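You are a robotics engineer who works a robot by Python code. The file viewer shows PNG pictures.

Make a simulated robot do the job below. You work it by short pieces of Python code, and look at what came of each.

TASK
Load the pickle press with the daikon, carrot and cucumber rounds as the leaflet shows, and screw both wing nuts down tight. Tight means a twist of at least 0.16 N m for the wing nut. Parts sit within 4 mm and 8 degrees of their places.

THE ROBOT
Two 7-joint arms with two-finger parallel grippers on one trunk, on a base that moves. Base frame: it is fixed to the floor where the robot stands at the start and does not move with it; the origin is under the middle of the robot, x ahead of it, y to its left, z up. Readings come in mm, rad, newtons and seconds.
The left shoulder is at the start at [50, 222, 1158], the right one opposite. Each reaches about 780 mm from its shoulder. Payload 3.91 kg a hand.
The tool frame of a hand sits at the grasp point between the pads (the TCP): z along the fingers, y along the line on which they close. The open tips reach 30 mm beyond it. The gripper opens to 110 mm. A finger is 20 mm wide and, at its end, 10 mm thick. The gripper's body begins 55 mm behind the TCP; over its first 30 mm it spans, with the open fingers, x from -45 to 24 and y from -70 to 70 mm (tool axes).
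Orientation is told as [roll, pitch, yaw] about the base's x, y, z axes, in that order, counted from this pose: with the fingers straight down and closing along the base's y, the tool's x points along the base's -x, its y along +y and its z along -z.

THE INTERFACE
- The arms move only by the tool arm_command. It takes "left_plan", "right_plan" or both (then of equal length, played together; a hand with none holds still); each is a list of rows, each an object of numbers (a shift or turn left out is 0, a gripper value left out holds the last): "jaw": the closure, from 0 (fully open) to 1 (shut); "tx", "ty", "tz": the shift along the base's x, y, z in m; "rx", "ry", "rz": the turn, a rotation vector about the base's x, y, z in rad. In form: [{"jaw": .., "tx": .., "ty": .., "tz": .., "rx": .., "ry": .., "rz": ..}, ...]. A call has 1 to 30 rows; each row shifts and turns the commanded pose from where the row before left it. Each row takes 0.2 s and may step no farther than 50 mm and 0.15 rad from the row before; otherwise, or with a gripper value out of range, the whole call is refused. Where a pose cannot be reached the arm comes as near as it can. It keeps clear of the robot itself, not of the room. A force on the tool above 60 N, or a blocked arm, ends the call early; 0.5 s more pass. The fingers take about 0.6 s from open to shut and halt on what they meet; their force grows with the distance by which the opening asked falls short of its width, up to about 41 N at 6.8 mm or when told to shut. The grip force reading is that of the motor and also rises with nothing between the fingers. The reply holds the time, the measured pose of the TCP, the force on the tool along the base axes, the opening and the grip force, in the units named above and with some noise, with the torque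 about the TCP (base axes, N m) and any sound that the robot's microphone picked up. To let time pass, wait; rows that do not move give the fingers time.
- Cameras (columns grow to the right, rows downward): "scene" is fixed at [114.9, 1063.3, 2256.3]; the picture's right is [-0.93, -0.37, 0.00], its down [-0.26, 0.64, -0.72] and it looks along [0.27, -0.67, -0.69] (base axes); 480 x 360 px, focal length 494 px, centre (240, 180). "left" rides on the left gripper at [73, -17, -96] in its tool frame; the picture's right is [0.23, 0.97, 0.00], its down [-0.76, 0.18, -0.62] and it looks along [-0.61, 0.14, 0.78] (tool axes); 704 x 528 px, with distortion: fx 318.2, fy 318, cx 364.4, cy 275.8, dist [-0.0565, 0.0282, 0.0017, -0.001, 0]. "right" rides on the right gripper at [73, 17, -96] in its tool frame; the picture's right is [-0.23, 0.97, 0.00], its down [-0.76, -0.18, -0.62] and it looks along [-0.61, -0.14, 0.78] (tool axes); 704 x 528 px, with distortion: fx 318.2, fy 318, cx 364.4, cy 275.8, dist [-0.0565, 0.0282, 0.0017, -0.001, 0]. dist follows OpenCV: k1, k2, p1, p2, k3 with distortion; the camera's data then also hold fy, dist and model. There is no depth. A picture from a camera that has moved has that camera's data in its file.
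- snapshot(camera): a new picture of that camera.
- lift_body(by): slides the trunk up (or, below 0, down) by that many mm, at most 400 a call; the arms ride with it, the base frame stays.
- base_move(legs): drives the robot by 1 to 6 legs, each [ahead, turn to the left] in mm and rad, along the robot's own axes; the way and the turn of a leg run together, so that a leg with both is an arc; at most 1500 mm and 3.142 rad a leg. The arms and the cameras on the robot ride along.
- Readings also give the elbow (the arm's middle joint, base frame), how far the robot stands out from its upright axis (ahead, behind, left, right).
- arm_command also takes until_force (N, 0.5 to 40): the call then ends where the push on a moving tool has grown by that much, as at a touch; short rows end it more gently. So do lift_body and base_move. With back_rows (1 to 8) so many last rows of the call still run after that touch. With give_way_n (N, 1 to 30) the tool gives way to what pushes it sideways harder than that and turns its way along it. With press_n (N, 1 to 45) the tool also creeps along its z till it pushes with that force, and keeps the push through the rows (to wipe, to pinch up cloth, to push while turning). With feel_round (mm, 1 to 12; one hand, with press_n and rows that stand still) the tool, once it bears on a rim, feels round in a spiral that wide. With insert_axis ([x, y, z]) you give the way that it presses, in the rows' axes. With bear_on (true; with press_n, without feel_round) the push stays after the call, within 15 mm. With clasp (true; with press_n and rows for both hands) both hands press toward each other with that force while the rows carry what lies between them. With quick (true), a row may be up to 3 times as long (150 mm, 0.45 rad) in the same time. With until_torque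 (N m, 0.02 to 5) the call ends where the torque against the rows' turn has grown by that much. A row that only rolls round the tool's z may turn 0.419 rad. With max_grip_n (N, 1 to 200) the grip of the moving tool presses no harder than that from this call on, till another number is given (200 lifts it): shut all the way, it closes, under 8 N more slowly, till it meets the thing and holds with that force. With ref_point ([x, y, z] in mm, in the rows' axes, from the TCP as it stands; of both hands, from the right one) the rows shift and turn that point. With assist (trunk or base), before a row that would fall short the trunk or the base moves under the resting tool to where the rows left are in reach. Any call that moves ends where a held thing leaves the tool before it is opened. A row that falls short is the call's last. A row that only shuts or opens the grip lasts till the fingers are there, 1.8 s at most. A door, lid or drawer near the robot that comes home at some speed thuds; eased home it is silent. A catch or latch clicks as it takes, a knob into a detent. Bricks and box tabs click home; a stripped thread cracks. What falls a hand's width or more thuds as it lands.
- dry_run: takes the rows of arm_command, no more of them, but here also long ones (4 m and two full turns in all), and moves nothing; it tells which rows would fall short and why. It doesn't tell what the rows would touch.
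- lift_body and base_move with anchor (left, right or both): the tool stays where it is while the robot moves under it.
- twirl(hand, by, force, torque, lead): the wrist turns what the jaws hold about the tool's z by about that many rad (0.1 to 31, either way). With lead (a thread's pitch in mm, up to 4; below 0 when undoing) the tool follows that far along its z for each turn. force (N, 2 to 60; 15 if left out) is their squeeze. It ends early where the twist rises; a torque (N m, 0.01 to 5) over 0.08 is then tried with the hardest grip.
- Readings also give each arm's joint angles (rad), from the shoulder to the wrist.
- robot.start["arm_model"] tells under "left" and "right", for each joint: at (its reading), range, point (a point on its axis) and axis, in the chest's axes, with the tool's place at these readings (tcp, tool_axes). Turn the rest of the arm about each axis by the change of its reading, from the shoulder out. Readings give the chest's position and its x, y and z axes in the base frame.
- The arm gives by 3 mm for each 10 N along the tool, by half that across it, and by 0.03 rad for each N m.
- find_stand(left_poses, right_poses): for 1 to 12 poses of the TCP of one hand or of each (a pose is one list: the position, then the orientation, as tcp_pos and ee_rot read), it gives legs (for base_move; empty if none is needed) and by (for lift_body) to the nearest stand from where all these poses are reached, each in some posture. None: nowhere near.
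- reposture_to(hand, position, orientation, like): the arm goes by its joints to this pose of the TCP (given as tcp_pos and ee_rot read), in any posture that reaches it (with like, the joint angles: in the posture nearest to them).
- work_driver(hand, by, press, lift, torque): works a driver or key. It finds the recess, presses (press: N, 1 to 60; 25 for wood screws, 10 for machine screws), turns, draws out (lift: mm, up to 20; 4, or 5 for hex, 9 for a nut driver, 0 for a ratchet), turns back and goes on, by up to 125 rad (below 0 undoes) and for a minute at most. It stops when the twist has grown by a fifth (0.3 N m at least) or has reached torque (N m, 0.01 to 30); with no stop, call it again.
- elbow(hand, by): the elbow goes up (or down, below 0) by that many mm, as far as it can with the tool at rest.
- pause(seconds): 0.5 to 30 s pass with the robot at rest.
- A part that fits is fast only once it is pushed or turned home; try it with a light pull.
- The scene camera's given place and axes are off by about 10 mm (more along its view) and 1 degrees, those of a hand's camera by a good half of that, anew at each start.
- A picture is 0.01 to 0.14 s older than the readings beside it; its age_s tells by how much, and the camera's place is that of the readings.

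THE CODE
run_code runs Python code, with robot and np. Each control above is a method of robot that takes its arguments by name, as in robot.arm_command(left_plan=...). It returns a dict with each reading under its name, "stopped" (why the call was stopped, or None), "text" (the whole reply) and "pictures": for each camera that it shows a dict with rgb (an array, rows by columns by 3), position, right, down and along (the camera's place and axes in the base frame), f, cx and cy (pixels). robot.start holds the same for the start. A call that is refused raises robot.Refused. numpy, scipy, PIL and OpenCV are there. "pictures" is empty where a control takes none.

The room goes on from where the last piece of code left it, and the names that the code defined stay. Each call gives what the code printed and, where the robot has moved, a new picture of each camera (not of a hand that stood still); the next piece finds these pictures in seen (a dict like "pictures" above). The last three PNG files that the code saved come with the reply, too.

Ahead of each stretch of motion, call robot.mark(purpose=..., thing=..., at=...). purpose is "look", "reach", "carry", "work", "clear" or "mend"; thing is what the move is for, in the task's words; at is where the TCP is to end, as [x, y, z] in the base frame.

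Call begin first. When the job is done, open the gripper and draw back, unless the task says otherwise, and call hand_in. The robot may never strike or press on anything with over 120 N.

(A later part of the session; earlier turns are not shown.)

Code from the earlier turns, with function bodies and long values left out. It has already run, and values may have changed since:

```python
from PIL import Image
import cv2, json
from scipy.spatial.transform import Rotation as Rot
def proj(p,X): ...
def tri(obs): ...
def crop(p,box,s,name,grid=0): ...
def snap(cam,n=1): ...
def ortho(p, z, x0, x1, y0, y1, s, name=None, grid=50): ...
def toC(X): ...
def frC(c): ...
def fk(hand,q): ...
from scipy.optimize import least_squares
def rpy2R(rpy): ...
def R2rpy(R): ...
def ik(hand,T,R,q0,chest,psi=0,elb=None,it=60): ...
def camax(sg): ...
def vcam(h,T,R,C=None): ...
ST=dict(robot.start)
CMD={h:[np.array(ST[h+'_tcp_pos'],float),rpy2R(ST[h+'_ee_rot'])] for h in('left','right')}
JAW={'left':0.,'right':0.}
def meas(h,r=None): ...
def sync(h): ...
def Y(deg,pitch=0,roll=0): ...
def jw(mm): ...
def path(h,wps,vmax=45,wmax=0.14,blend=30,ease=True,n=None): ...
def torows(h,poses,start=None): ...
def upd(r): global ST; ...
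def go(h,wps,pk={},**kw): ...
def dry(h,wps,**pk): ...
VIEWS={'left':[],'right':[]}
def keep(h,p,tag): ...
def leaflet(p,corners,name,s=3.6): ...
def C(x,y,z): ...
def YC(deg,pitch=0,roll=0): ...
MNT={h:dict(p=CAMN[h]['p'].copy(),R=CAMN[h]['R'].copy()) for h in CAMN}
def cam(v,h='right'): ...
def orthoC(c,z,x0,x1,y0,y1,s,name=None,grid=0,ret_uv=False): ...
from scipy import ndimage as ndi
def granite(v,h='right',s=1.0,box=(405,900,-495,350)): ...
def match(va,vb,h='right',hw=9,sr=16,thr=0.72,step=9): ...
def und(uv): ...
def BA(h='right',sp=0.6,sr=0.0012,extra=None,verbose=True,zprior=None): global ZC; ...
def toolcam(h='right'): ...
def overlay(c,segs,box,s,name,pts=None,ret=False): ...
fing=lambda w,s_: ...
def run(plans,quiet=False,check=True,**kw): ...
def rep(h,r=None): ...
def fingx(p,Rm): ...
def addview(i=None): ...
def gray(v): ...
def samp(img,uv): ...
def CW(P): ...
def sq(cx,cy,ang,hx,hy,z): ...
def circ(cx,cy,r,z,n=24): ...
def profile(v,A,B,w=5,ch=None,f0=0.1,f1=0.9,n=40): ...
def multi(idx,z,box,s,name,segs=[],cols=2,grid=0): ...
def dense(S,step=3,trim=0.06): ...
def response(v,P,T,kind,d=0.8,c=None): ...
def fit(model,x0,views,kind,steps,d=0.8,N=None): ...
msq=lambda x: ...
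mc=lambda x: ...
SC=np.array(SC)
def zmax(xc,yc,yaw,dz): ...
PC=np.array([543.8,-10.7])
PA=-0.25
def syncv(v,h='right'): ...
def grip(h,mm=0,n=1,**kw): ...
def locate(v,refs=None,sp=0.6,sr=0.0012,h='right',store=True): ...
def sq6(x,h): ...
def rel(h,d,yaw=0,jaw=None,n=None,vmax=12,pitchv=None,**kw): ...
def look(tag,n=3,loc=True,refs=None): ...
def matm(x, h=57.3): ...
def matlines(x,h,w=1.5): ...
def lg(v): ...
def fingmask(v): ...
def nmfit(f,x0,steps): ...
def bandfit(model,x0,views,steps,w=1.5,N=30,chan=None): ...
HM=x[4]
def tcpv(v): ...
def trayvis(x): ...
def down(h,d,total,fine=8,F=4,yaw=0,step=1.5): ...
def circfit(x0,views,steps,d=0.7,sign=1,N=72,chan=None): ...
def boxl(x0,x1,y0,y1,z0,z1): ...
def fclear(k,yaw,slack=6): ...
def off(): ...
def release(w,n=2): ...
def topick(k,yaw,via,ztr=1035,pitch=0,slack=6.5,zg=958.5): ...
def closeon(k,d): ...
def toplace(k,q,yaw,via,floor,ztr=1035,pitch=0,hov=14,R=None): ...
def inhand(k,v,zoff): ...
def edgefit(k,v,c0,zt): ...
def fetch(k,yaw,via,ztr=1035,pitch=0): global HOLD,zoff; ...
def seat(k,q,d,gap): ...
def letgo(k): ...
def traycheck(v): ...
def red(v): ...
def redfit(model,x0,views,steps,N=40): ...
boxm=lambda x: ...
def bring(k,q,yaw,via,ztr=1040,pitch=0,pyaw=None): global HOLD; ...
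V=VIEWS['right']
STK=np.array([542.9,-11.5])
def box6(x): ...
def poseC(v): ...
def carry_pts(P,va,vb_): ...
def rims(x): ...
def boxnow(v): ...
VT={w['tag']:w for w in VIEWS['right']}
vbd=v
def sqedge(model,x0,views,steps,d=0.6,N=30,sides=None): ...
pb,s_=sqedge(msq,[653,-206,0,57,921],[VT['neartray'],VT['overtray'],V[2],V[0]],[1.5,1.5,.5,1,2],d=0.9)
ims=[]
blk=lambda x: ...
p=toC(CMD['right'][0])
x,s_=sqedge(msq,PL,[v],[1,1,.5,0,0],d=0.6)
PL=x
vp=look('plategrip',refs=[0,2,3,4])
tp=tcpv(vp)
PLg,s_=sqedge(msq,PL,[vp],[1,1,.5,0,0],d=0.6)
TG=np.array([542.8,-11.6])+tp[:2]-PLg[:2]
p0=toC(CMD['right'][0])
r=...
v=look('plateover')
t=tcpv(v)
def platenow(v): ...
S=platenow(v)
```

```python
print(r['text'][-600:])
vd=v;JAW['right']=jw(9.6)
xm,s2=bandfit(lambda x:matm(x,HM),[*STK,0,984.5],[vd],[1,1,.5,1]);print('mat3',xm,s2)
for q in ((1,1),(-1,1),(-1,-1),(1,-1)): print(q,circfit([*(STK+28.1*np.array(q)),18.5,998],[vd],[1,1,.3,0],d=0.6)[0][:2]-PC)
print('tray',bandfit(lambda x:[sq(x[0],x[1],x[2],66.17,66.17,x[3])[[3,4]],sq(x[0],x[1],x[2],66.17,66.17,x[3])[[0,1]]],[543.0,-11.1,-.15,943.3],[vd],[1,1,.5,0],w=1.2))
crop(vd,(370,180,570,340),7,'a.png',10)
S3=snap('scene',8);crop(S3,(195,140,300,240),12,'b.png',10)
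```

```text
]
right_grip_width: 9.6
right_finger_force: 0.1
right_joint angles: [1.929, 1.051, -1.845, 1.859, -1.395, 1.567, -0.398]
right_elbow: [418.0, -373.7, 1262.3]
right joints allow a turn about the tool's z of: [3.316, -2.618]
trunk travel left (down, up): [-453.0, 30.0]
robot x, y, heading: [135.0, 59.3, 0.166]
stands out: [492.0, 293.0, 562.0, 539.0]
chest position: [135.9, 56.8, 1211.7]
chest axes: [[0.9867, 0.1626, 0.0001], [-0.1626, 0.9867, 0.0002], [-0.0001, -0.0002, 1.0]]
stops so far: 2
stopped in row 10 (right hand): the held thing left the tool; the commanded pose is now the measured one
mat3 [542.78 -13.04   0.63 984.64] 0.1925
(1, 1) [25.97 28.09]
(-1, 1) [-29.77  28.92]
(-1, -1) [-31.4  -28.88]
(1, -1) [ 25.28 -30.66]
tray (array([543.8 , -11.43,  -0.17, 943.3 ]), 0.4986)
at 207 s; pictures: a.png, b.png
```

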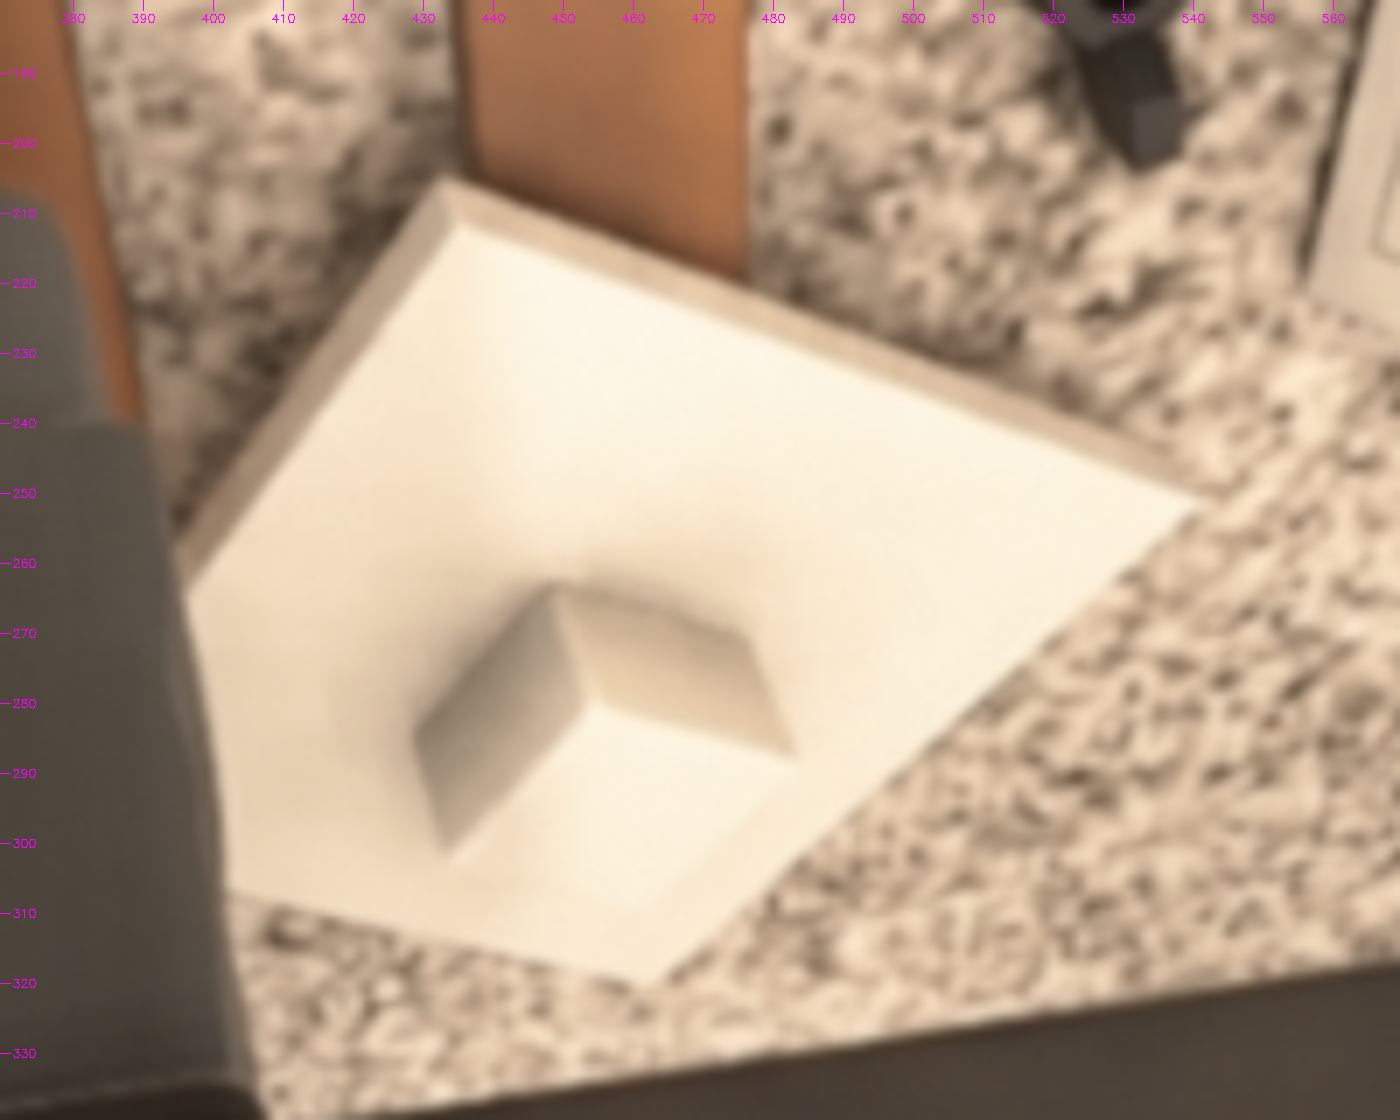

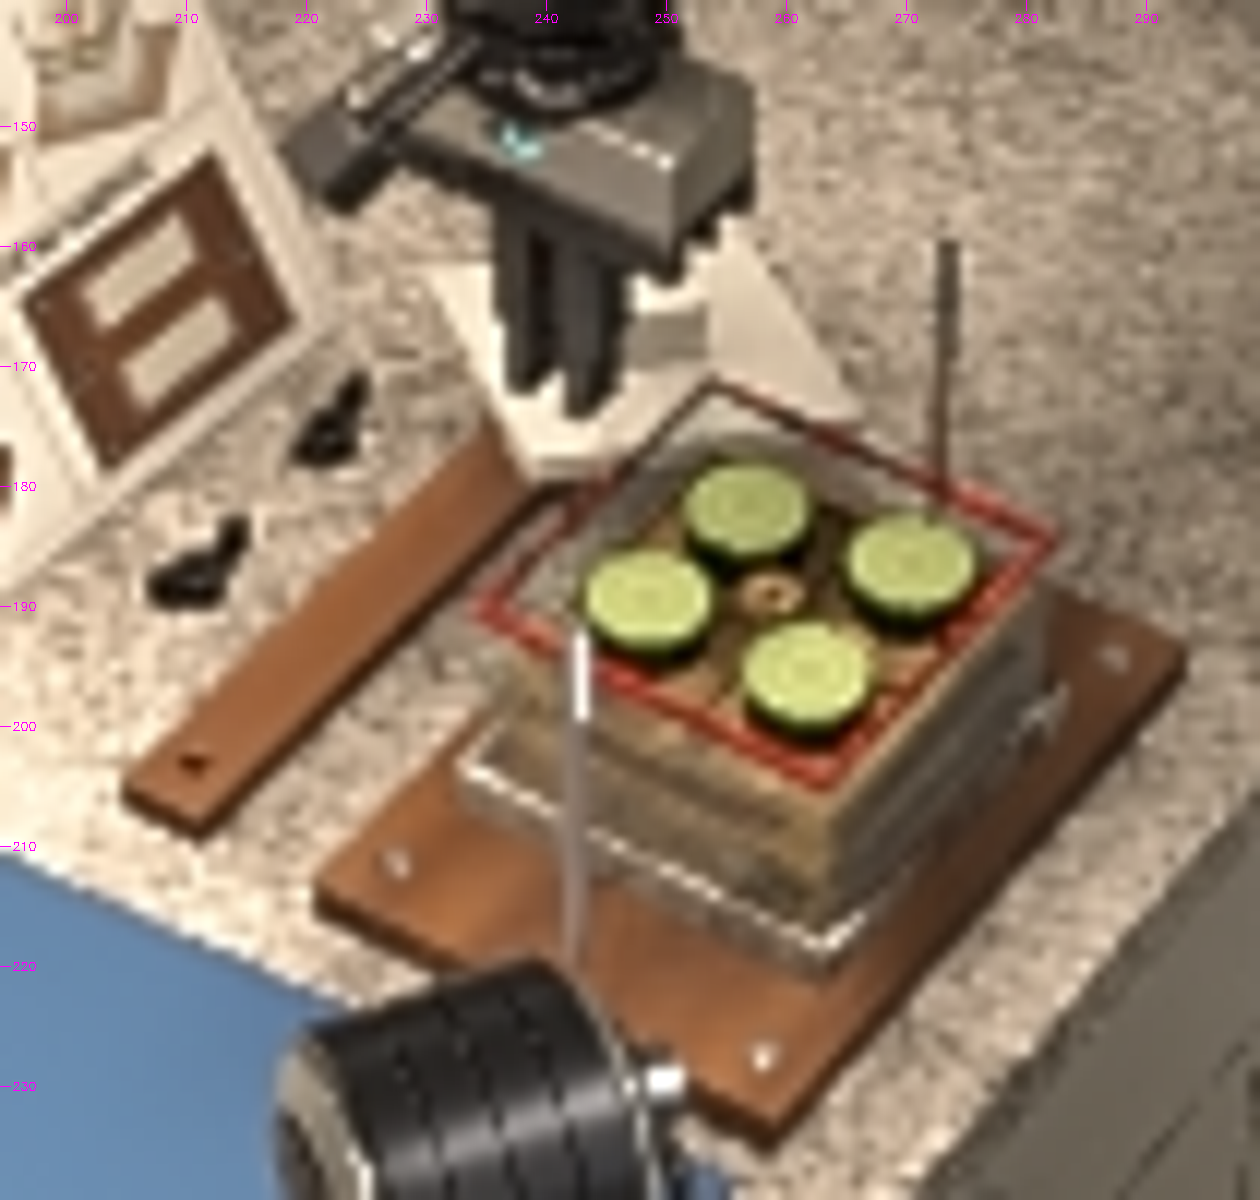

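```python
VT={w['tag']:w for w in VIEWS['right']}
pre=[VT[k] for k in('K2over','K2down','boxover','boxhalf','boxdown','K1down')]
zs=[]
for q in ((1,1),(-1,1),(-1,-1),(1,-1)):
    ws=pre[2:5]+([] if q==(1,-1) else pre[:2])
    x,s_=circfit([*(STK+28.1*np.array(q)),18.4,998],ws,[1,1,.3,1],d=0.6);zs.append(x[3])
    y_,s2=circfit(x,[vd],[1,1,0,0],d=0.6); y2,s3=circfit(x,[vd],[1,1,0,1],d=0.6)
    print(q,'before',x[:2]-PC-28.1*np.array(q),x[2:],'after',y_[:2]-PC-28.1*np.array(q),'free z',y2[:2]-PC-28.1*np.array(q),y2[3])
pp,s_=circfit([*STK,8.8,998],pre[:5],[.5,.5,.3,1],d=0.4);print('post',pp,circfit(pp,[vd],[1,1,0,0],d=0.4))
print('screw',circfit([*SC[0][:2],4.2,928],[vd],[1,1,.3,0],d=0.5),SC[0])
segs=[(S,(0,255,0)) for S in matlines([542.8,-11.5,-.1,984.5],HM)]+[(CW(circ(*(PC+28.1*np.array(q)),18.4,np.mean(zs))),(0,0,255)) for q in ((1,1),(-1,1),(-1,-1),(1,-1))]
overlay(cam(vd),segs,(30,20,400,330),4,'a.png')
```

```text
(1, 1) before [0.03 1.08] [ 18.49 998.13] after [-0.59  1.96] free z [8.05 7.4 ] 1014.9791690990071
(-1, 1) before [-0.84  0.41] [ 18.53 998.  ] after [-1.66  0.85] free z [-1.25  0.96] 998.544946215382
(-1, -1) before [-1.63 -0.71] [ 18.43 998.27] after [-2.19  0.11] free z [-7.99 -4.34] 991.7156731914338
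(1, -1) before [-0.71 -0.9 ] [ 18.5  998.31] after [-2.75 -2.33] free z [-2.34 -1.91] 999.0976044504501
post [542.78 -11.27   8.78 998.08] (array([542.95, -13.09,   8.78, 998.08]), 0.6339)
screw (array([475.67,  89.47,   4.22, 928.  ]), 0.9479) [476.3   89.24   4.22 927.5 ]
at 207 s; pictures: a.png
```

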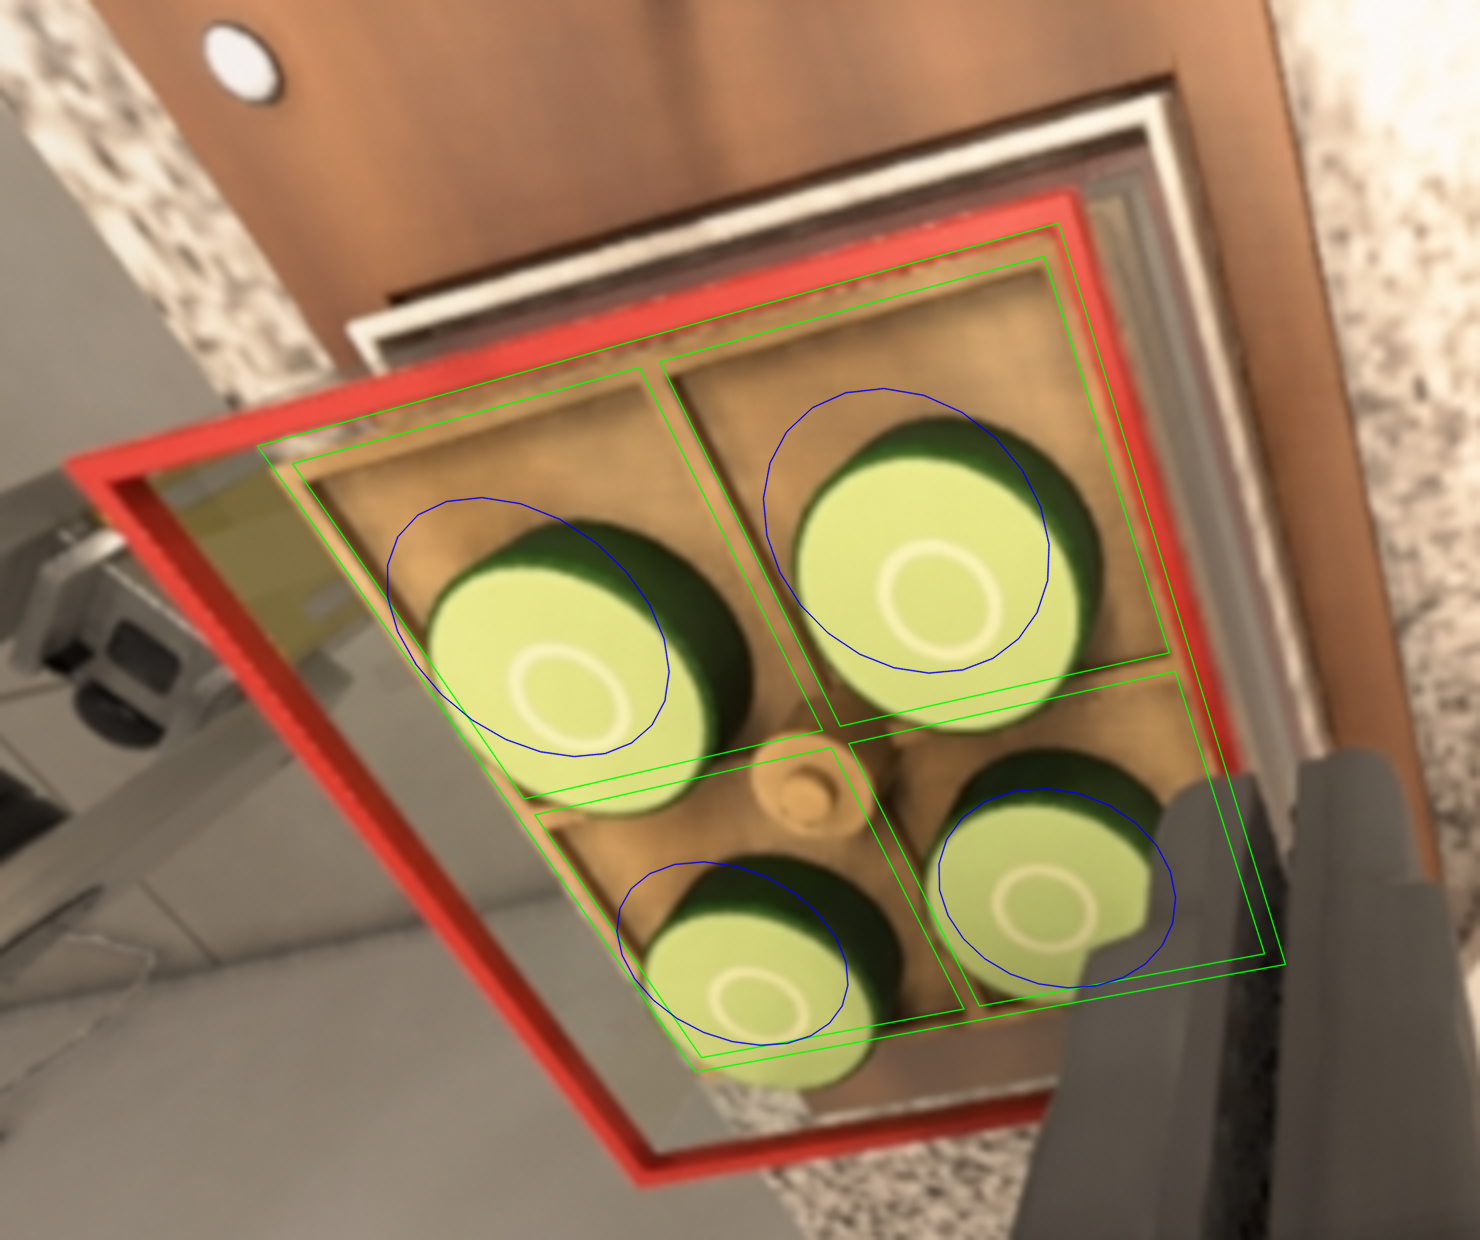

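```python
def findround(v,c0,zt,r0,rng=10):
    c=cam(v);N=90;a=np.linspace(0,2*np.pi,N,endpoint=False);U=np.c_[np.cos(a),np.sin(a),0*a];g=gray(v)
    def f(x):
        o=np.array([x[0],x[1],zt]);e=samp(g,proj(c,CW(o+U*(x[2]-.6))))-samp(g,proj(c,CW(o+U*(x[2]+.6))))
        return np.tanh(np.maximum(e.mean(1),0)/30).mean()
    _,dx,dy=max((f([c0[0]+dx,c0[1]+dy,r0]),dx,dy) for dx in np.arange(-rng,rng+.1,.8) for dy in np.arange(-rng,rng+.1,.8))
    return nmfit(f,[c0[0]+dx,c0[1]+dy,r0],[.4,.4,.2])
QS=((1,1),(-1,1),(-1,-1),(1,-1));KN={}
for q in QS:
    x,s_=findround(vd,PC+28.1*np.array(q),998.2,18.45);KN[q]=x;print(q,x[:2]-PC-28.1*np.array(q),x[2],s_)
def topedges(x): return [sq(x[0],x[1],x[2],61.7,61.7,x[3])]
bxx,s_=bandfit(topedges,[543.1,-11,0,1008.1],[vd],[1,1,.5,0],w=1.5,chan=lambda w:np.log(gray(w)[...,0]+5)-0.7*np.log(gray(w)[...,1]+5));print('box',bxx,s_)
segs=[(S,(0,255,0)) for S in matlines(xm,HM)]+[(CW(circ(*x,998.2)),(0,0,255)) for x in KN.values()]+[(CW(sq(*bxx[:3],h,h,1008.1)),(0,255,255)) for h in (60.2,63.2)]
overlay(cam(vd),segs,(30,20,400,330),4,'a.png')
```

```text
(1, 1) [ 0.72 -8.75] 18.55822552832526 0.9958
(-1, 1) [ 0.17 -9.4 ] 18.448274604054333 0.9669
(-1, -1) [-0.48 -9.7 ] 18.496534345173206 0.8412
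(1, -1) [-3.4  -1.93] 18.131998671949876 0.7045
box [ 544.34  -12.31   -0.58 1008.1 ] 0.3108
at 207 s; pictures: a.png
```

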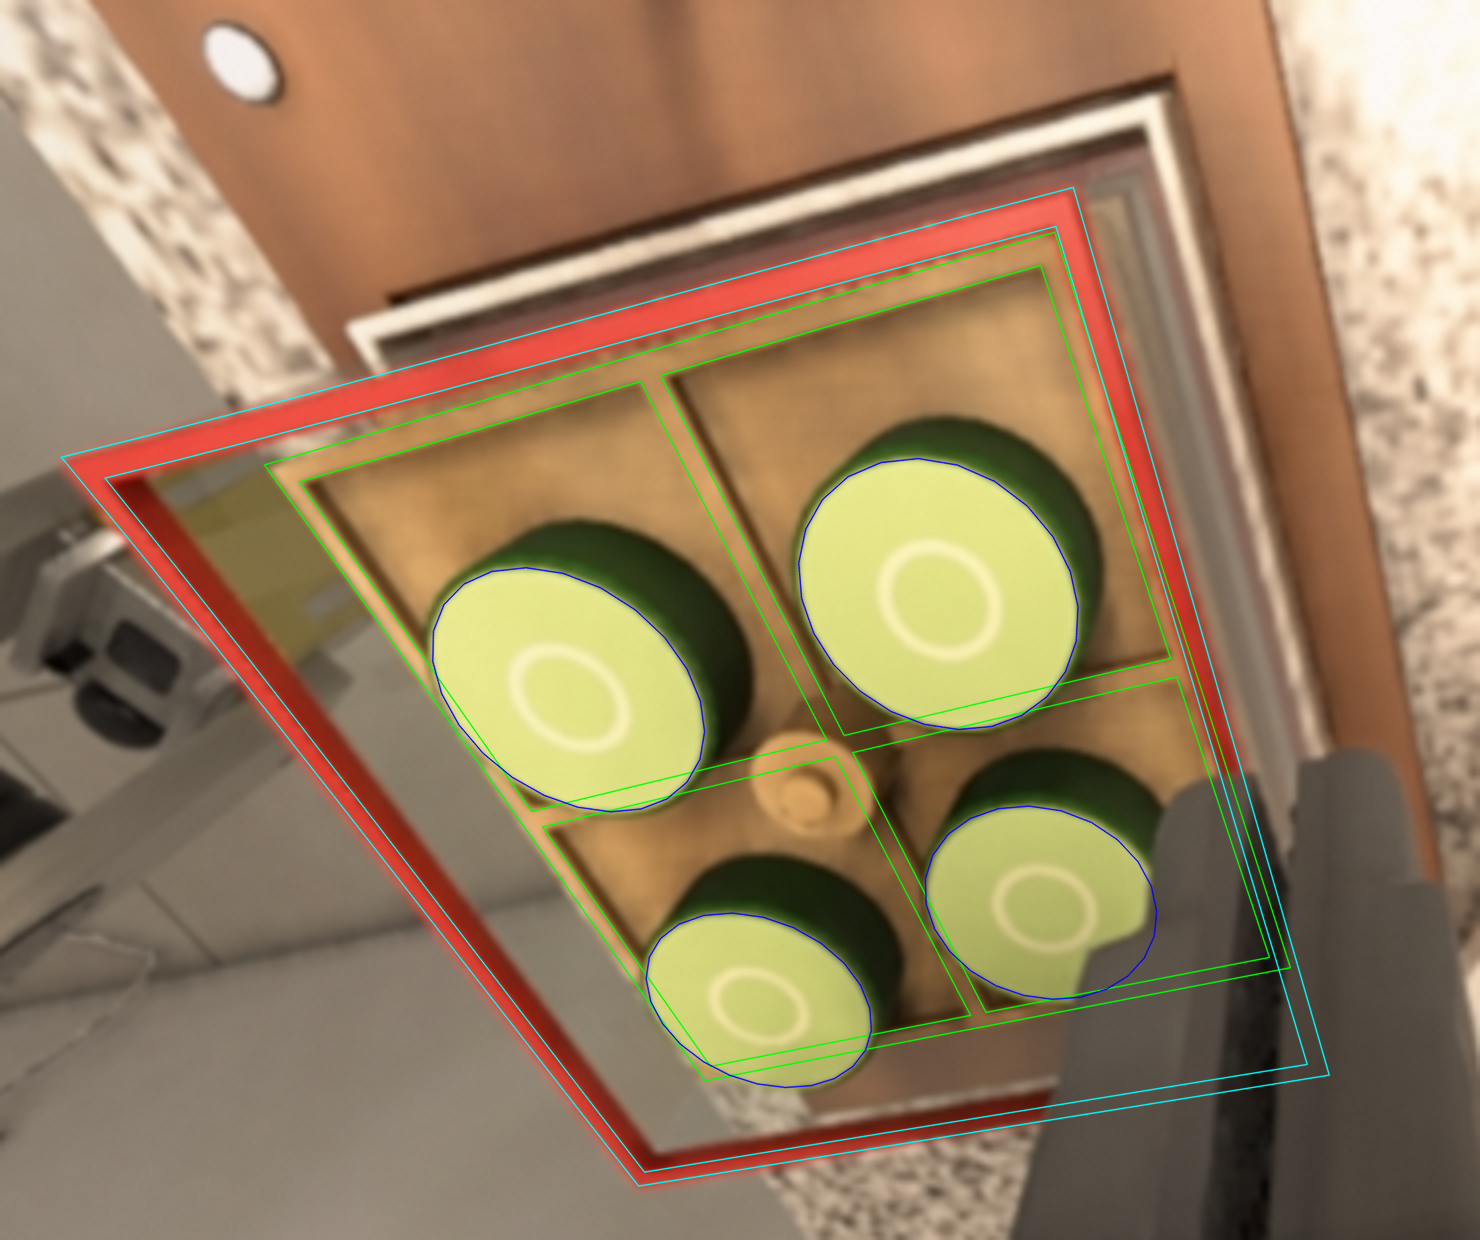

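```python
upd(r); sync('left'); print(toC(CMD['left'][0]),np.degrees(R2rpy(CMD['left'][1])))
def lookpose(h,az,dist,zc,pitch,dyaw):
    cp=np.array([PC[0]+dist*np.cos(np.radians(az)),PC[1]+dist*np.sin(np.radians(az)),zc]);R=YC(az-180+dyaw,pitch)
    return C(*cp)-R@MNT[h]['p'],R
CH=np.array(ST['chest position']);PSI=0.164
for az,dist,zc,pit,dy in [(135,290,968,-62,-6),(135,280,968,-58,-6),(130,280,968,-60,-6),(140,290,968,-60,-6)]:
    T,R=lookpose('left',az,dist,zc,pit,dy);c=vcam('left',T,R)
    q,e,E=ik('left',T,R,ST['left_joint angles'],CH,PSI)
    print(az,toC(T).round(),'tips',toC(T+30*R[:,2]+65*R[:,1]).round(),toC(T+30*R[:,2]-65*R[:,1]).round(),'wrist',toC(T-190*R[:,2]).round(),q.round(2),round(e,4),toC(E).round(),proj(c,CW([[PC[0],PC[1],960],[PC[0]+63,PC[1]+63,960],[PC[0]-63,PC[1]-63,960]])).round().tolist())
    print('  ',dry('left',[(C(350,300,1100),YC(-15,-25)),(T,R)],blend=60))
```

```text
[ 297.34  482.24 1205.3 ] [-0.23 -0.06 10.03]
135 [427. 113. 987.] tips [494. 133. 973.] [393.  51. 973.] wrist [ 321.  243. 1077.] [ 1.13  0.51 -1.72  2.27 -2.86  0.67 -2.24] 0.0001 [ 254.  523. 1095.] [[365.0, 211.0], [461.0, 231.0], [267.0, 191.0]]
   left hand would fall short: row 6, 7, 8, 9, 10, 11, 12, 13 (row 6: joint 4 at its end (1 is at the shoulder); short by 29.0 mm and 0.105 rad; another posture of the arm reaches the last pose; with assist the robot looks for a place from which the rows are in reach)
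135 [435. 105. 979.] tips [501. 126. 963.] [400.  44. 963.] wrist [ 333.  230. 1080.] [ 1.22  0.44 -1.78  2.22 -2.8   0.7  -2.21] 0.0 [ 277.  511. 1112.] [[360.0, 233.0], [459.0, 253.0], [260.0, 213.0]]
   left hand would fall short: row 6, 7, 8, 9, 10, 11 (row 6: joint 4 at its end (1 is at the shoulder); short by 39.0 mm and 0.14 rad; another posture of the arm reaches the last pose; with assist the robot looks for a place from which the rows are in reach)
130 [445. 114. 983.] tips [513. 129. 968.] [405.  56. 968.] wrist [ 353.  251. 1078.] [ 1.22  0.5  -1.75  2.17 -2.64  0.54 -2.41] 0.0 [ 266.  523. 1116.] [[363.0, 222.0], [464.0, 242.0], [265.0, 202.0]]
   left hand would fall short: row 6, 7, 8, 9, 10 (row 6: joint 4 at its end (1 is at the shoulder); short by 34.0 mm and 0.122 rad; another posture of the arm reaches the last pose; with assist the robot looks for a place from which the rows are in reach)
140 [417. 101. 983.] tips [482. 128. 968.] [388.  38. 968.] wrist [ 303.  220. 1078.] [ 0.89  0.46 -1.56  2.3  -2.86  0.9  -2.38] 0.0161 [ 235.  498. 1038.] [[363.0, 222.0], [455.0, 241.0], [263.0, 202.0]]
   left hand would fall short: row 6, 7, 8, 9, 10, 11, 12, 13 (row 6: joint 4 at its end (1 is at the shoulder); short by 39.0 mm and 0.14 rad; another posture of the arm reaches the last pose; with assist the robot looks for a place from which the rows are in reach)
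at 207 s; pictures: scene
```

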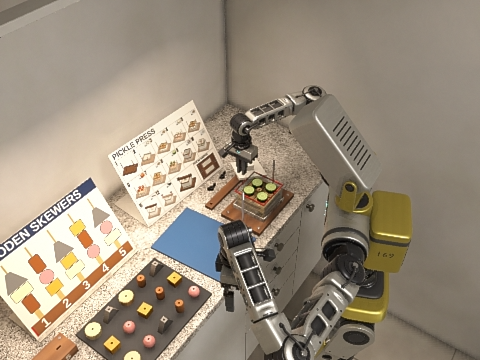

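```python
T,R=lookpose('left',130,290,968,-60,-6)
Rm=YC(-15,-30);Tm=C(385,360,1245)+190*Rm[:,2]
Rm2=YC(-45,-52);Tm2=C(360,285,1125)+190*Rm2[:,2]
wl=[(Tm,Rm),(Tm2,Rm2),(T,R)]
print(toC(Tm),toC(Tm2),dry('left',wl,blend=50))
robot.mark(purpose="look",thing="carrot and daikon rounds",at=T.tolist())
r=go('left',wl,pk=dict(blend=50))
LS=keep('left',snap('left',8),'side')
Image.fromarray(LS['rgb'][140:310,240:490][::-1,::-1]).resize((1500,1020),Image.BICUBIC).save('a.png')
```

```text
[ 476.76  335.41 1080.46] [ 465.87  179.13 1008.02] every row is in reach
left: t=210.4 tcpC=[436.6, 122.4, 983.0] cmdC=[438.4, 121.8, 983.2] rotC=[0.1, -60.2, -56.2] FC=[-0.5, -0.4, 1.0] TC=[0.04, -0.02, -0.04] w=110.0 gf=0.1 q=[1.15, 0.54, -1.67, 2.2, -2.58, 0.57, -2.52] elbC=[252.0, 530.0, 1096.0] chestz=1208.5 stop=None
at 210 s; pictures: scene, right, left, a.png
```

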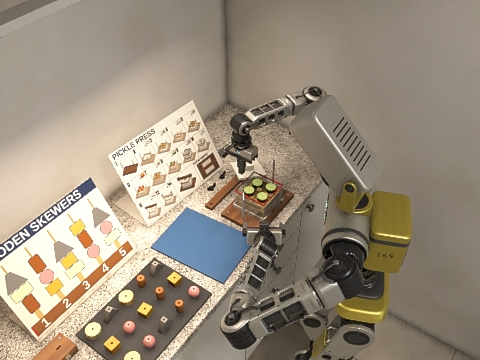

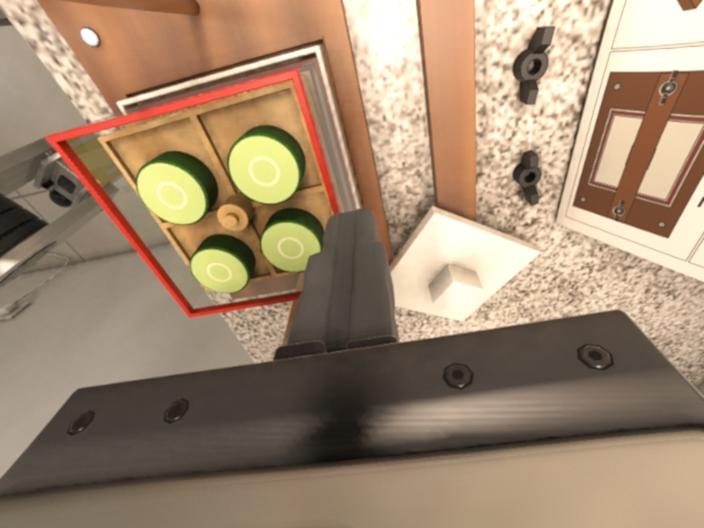

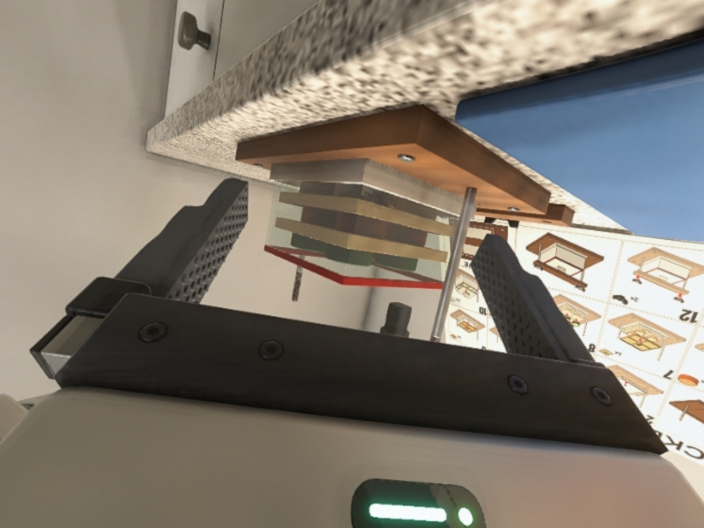

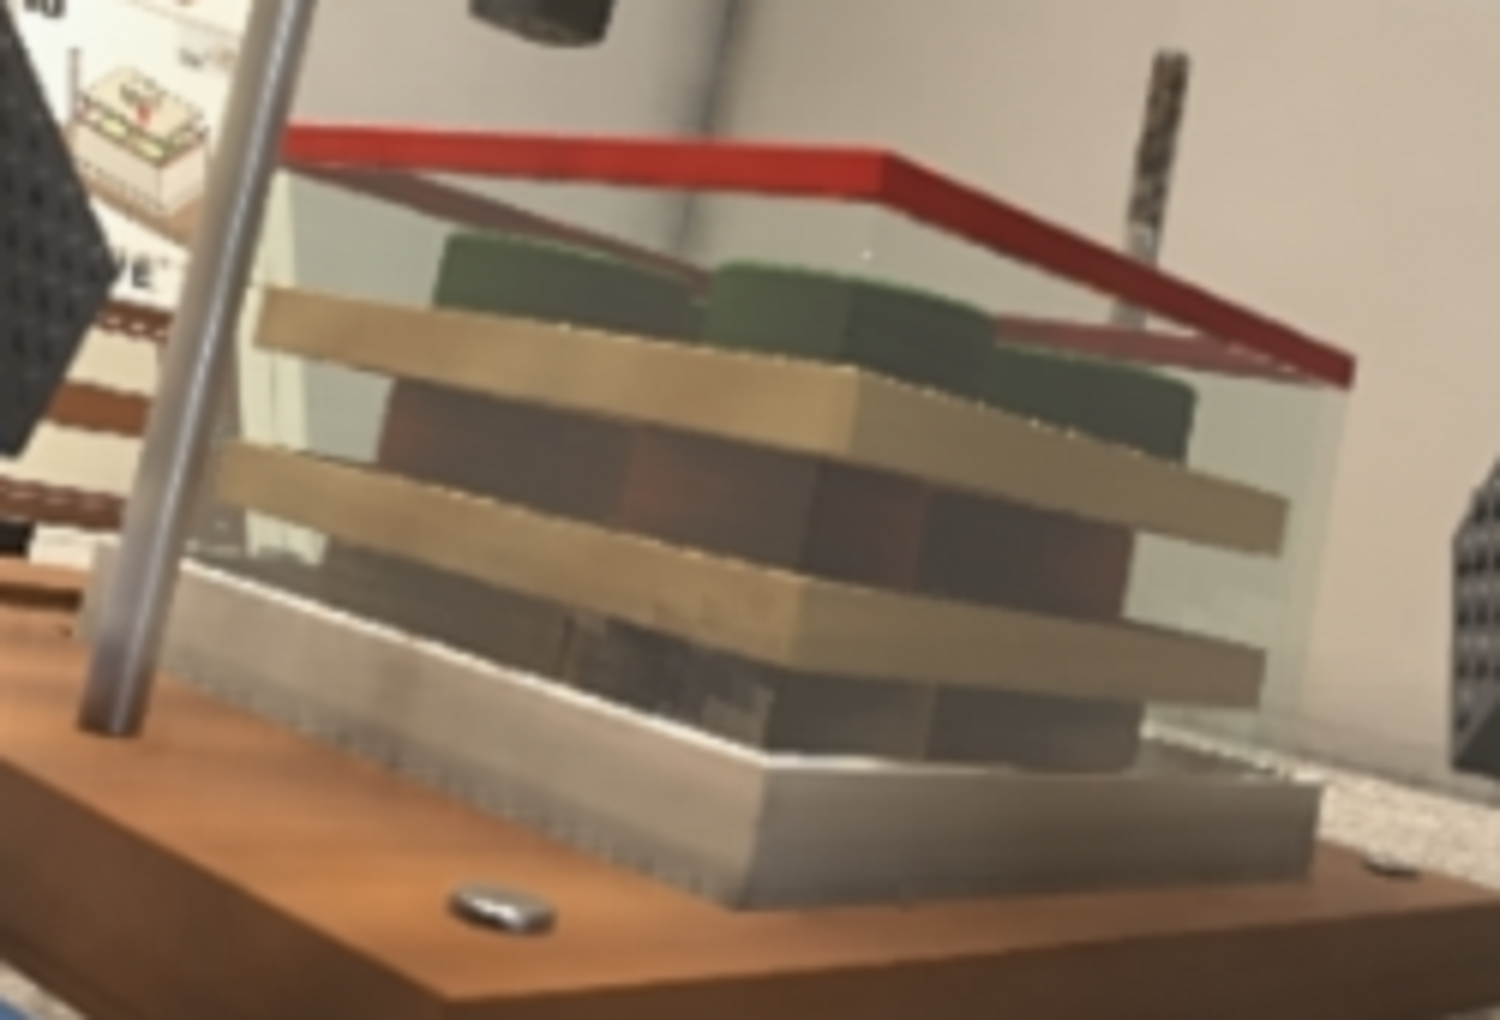

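```python
JAW['right']=1.0
def cu(X,Y_): return (489.5-(X+.5)/6,309.5-(Y_+.5)/6)
Bs=sq(*PC,PA,85,120,927);Tr=sq(543.5,-11.3,-.17,67.3,67.3,943.3);Bo=sq(544.0,-12.3,-.5,63.2,63.2,1008.1)
prs=[(Bs[3],cu(447,1000),1),([476.1,89.3,929],cu(502,903),1),([475.6,-110,929],cu(1390,860),1),([544.3,89.3,927],cu(108,727),1),([543.4,-110.5,1068],cu(1172,56),1),
(Tr[3],cu(768,767),1),(Tr[2],cu(1322,784),1),(Tr[0],cu(100,541),1),(Bo[3],cu(888,151),.5),(Bo[2],cu(1354,357),.5)]
def pnp(v,prs,h='left'):
    c0=vcam(h,v['tcp'],v['Rt'],MNT[h]);M0=np.array([c0['right'],c0['down'],c0['along']]).T
    def mk(x):
        M=Rot.from_rotvec(x[3:]).as_matrix()@M0;return dict(c0,position=c0['position']+x[:3],right=M[:,0],down=M[:,1],along=M[:,2],rgb=v['rgb'])
    f=lambda x:np.r_[np.concatenate([(proj(mk(x),CW(np.array(P,float)))[0]-uv)*w/0.5 for P,uv,w in prs]),x[:3]/6,x[3:]/0.012]
    s=least_squares(f,np.zeros(6),x_scale=[1,1,1,.003,.003,.003]);print(s.x[:3],np.degrees(s.x[3:]),(s.fun[:-6]*0.5).round(1));return mk(s.x)
cl=pnp(LS,prs);print(toC(cl['position']))
def rectside(c,s=9,half=100,z0=920,z1=1020):
    cp=toC(c['position']);d=PC-cp[:2];D=np.linalg.norm(d);d/=D;l=np.array([d[1],-d[0]])
    aa=np.arange(-half*s,half*s)/s;zz=z1-np.arange((z1-z0)*s)/s;A,Z=np.meshgrid(aa,zz)
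    P=np.stack([PC[0]+A*l[0],PC[1]+A*l[1],Z],-1).reshape(-1,3);uv=proj(c,CW(P)).reshape(*A.shape,2).astype(np.float32)
    img=cv2.remap(c['rgb'],uv[...,0],uv[...,1],cv2.INTER_CUBIC)
    def lat(Q): r_=np.array(Q[:2])-cp[:2];return (r_@l)/(r_@d)*D
    def sil(Q,rad):
        r_=np.array(Q[:2])-cp[:2];a=np.arctan2(r_@l,r_@d);b=np.arcsin(rad/np.linalg.norm(r_));return np.tan([a-b,a+b])*D
    return img,lat,sil,l,d,D
img,lat,sil,lv,dv,Dv=rectside(cl,s=8,half=95)
im=np.clip((img.astype(float)-40)*1.9,0,255).astype(np.uint8)
for rad,z,col in ((23.7,947,(255,255,0)),(19.4,968,(0,255,255)),(19.4,992,(255,0,255))):
    for q in ((1,1),(-1,1),(-1,-1)):
        e=sil(PC+28.1*np.array(q),rad);print(rad,q,e)
        for a_ in e: x_=int((a_+95)*8);y_=int((1020-z)*8);cv2.line(im,(x_,y_-14),(x_,y_+14),col,1)
for a_ in range(-90,91,10): cv2.putText(im,str(a_),(int((a_+95)*8)-10,790),0,0.45,(0,0,255),1);cv2.line(im,(int((a_+95)*8),765),(int((a_+95)*8),775),(0,0,255),1)
Image.fromarray(im).save('a.png');print(lv,dv,Dv)
```

```text
[-4.82  1.8   2.2 ] [-0.42 -0.    0.42] [ 0.2 -0.7 -0.4 -0.1  0.1 -1.   0.3 -1.9 -0.  -1.1 -0.2  2.2 -0.   1.2 -0.3  1.8  0.7 -0.2  0.  -0.2]
[350.72 212.92 969.64]
23.7 (1, 1) [-64.53 -16.06]
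23.7 (-1, 1) [-24.11  30.88]
23.7 (-1, -1) [15.74 63.25]
19.4 (1, 1) [-60.02 -20.39]
19.4 (-1, 1) [-19.1   25.85]
19.4 (-1, -1) [19.99 58.84]
19.4 (1, 1) [-60.02 -20.39]
19.4 (-1, 1) [-19.1   25.85]
19.4 (-1, -1) [19.99 58.84]
[-0.76 -0.65] [ 0.65 -0.76] 295.44047989844876
at 210 s; pictures: a.png
```

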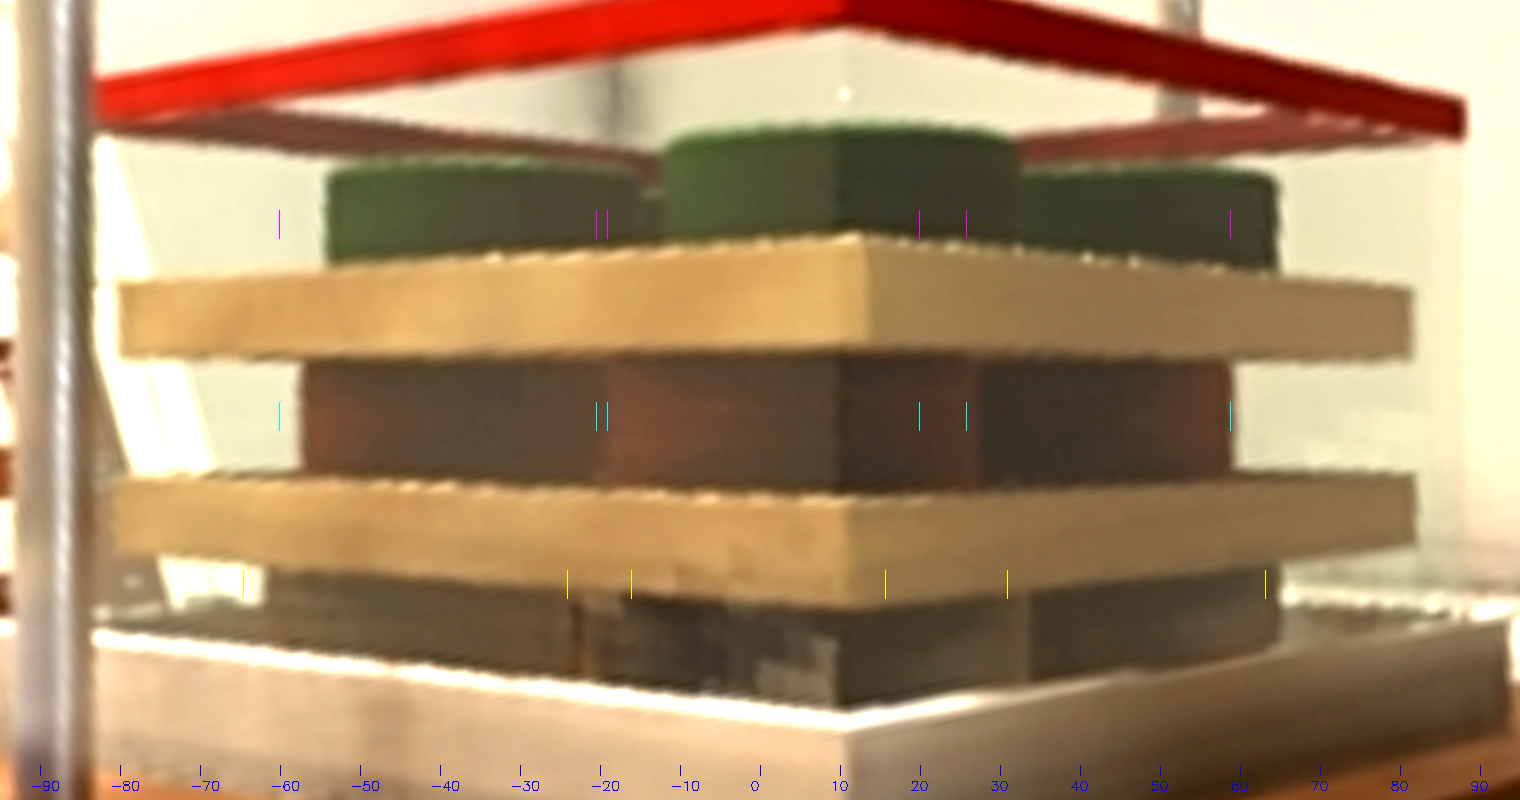

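```python
def edge_at(img,a0,z0,z1,s=8,half=95,w=3):
    g=img.astype(float);r0,r1=int((1020-z1)*s),int((1020-z0)*s);pr=g[r0:r1].mean(0);c0=int((a0+half)*s);d=np.linalg.norm(ndi.gaussian_filter1d(pr,2,axis=0,order=1),axis=1)
    seg=d[c0-w*s:c0+w*s];return round((c0-w*s+seg.argmax())/s-half,2)
for nm,z0,z1,zf0,zf1,ed in (('mat3',977,983,978,988,(-80,13.5,81.5)),('mat2',953,959,947,956,(-80.5,11,82))):
    e=[edge_at(img,ed[0],z0,z1,w=2),edge_at(img,ed[1],zf0,zf1),edge_at(img,ed[2],z0,z1)];print(nm,e)
    def f(x):
        S=sq(x[0],x[1],x[2],57.75,57.75,0);return np.r_[np.array([lat(S[0])+x[3],lat(S[3]),lat(S[2])-x[3]])-e,0.3*((x[:2]-[542.3,-12.3])@dv),0.3*x[3]]
    s=least_squares(f,[542.5,-12,0,0]);print(s.x,'lateral',(s.x[:2]-PC)@lv,s.fun.round(2))
print('carrot',edge_at(img,-57,963,972),edge_at(img,-19,963,972),edge_at(img,27,963,972),edge_at(img,59,963,972))
print('daikon',edge_at(img,-62,945,948.5),edge_at(img,-22,938,944,w=1),edge_at(img,34,938,945),edge_at(img,65,945.5,948.5))
print('cuc',edge_at(img,-54,988,996),edge_at(img,-12,992,1000),edge_at(img,65,988,996),[sil(KN[q][:2],19.4) for q in QS[:3]])
v=look('afterknock',n=6);vk=v
print('mat3',bandfit(lambda x:matm(x,HM),xm,[v],[1,1,.5,0]))
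for q in QS: x,s_=findround(v,KN[q][:2],998.2,18.45,rng=3);KN[q]=x;print(q,x[:2]-PC,s_)
rb=lambda w:np.log(gray(w)[...,0]+5)-0.7*np.log(gray(w)[...,1]+5)
segs=[(CW(S),(0,255,255)) for S in [sq(543.6,-12.1,-.3,h,h,z) for h,z in ((63.2,1008.1),(60.2,1008.1),(60.2,1003.3))]]+[(CW(sq(543.5,-11.3,-.17,h,h,943.3)),(0,0,255)) for h in (67.3,65)]
overlay(cam(v),segs,(30,20,400,330),4,'a.png')
```

```text
mat3 [np.float64(-80.5), np.float64(13.25), np.float64(81.62)]
[542.08 -12.56   0.8    0.2 ] lateral 2.513485839591026 [-0.01  0.    0.01  0.02  0.06]
mat2 [np.float64(-80.88), np.float64(10.75), np.float64(82.0)]
[542.34 -12.25  -0.21  -0.04] lateral 2.122870224128725 [ 0.   -0.   -0.   -0.   -0.01]
carrot -57.62 -19.0 27.12 59.25
daikon -62.25 -22.12 33.75 65.12
cuc -54.38 -12.25 64.75 [array([-53.42, -14.82]), array([-11.79,  31.93]), array([25.99, 64.04])]
located 536 dT C [-0.63 -0.56  0.45] dR [ 0.1   0.13 -0.05] res 0.25
mat3 (array([542.73, -13.14,   0.62, 984.64]), 0.1885)
(1, 1) [28.67 19.29] 0.9955
(-1, 1) [-28.07  18.7 ] 0.9682
(-1, -1) [-28.6  -37.74] 0.8457
(1, -1) [ 25.06 -30.41] 0.8073
at 210 s; pictures: a.png
```

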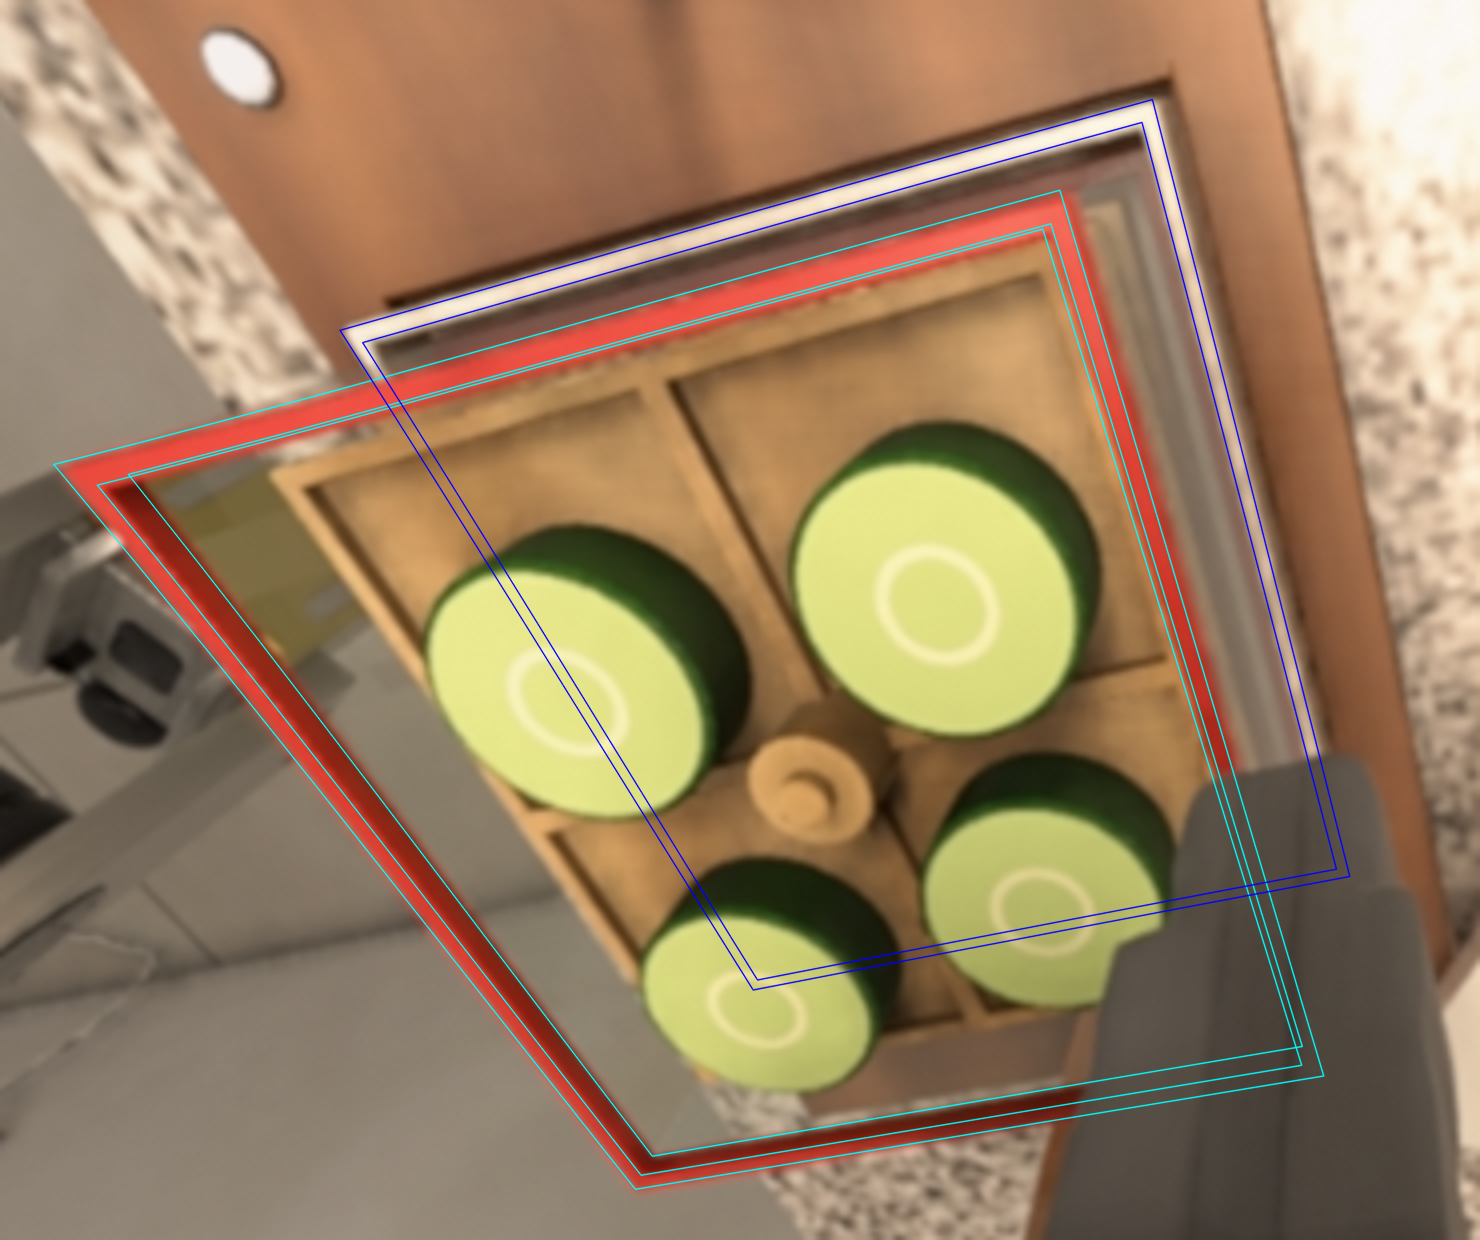

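```python
def platem(x,h=57.6):
    R=Rot.from_euler('xyz',np.radians([x[4],x[5],x[2]])).as_matrix();o=np.array([x[0],x[1],x[3]])
    return [sq(0,0,0,h,h,0)@R.T+o,sq(0,0,0,16.5,16.5,23.5)@R.T+o,sq(0,0,0,16.5,16.5,0)@R.T+o,sq(0,0,0,h,h,-9)@R.T+o]
c=cam(vd)
ob=[(0,3,(434.8,211.3)),(0,0,(541.3,251)),(0,1,(463,320.5)),(1,3,(453.8,279.8)),(1,0,(483.3,288)),(1,2,(433.3,303)),(2,3,(448.3,262.7)),(3,3,(433,204.5))]
s=least_squares(lambda x:np.concatenate([proj(c,CW(platem(x)[a][b]))[0]-uv for a,b,uv in ob]),[680,-170,-35,930,8,0]);PP=s.x;print(PP,s.fun.round(1))
for S in platem(PP): print(S[:4].round(1).tolist())
overlay(cam(vk),[(CW(S),(0,0,255)) for S in platem(PP)],(370,180,570,340),6,'a.png')
```

```text
[ 678.27 -144.97  -36.15  931.63    6.79    6.81] [ 0.1  0.3 -0.6  0.4  0.2  0.2  0.6  0.4  1.1  0.8 -0.3 -0.3 -0.5 -2.1 -0.5  0.2]
[[758.8, -133.0, 931.6], [690.1, -224.4, 918.0], [597.7, -156.9, 931.7], [666.5, -65.5, 945.2]]
[[701.9, -145.4, 954.8], [682.2, -171.6, 950.9], [655.8, -152.3, 954.8], [675.5, -126.1, 958.7]]
[[701.4, -141.5, 931.6], [681.6, -167.7, 927.7], [655.2, -148.4, 931.7], [674.9, -122.2, 935.5]]
[[758.6, -131.5, 922.7], [689.8, -222.9, 909.2], [597.5, -155.5, 922.8], [666.2, -64.0, 936.4]]
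at 210 s; pictures: a.png
```

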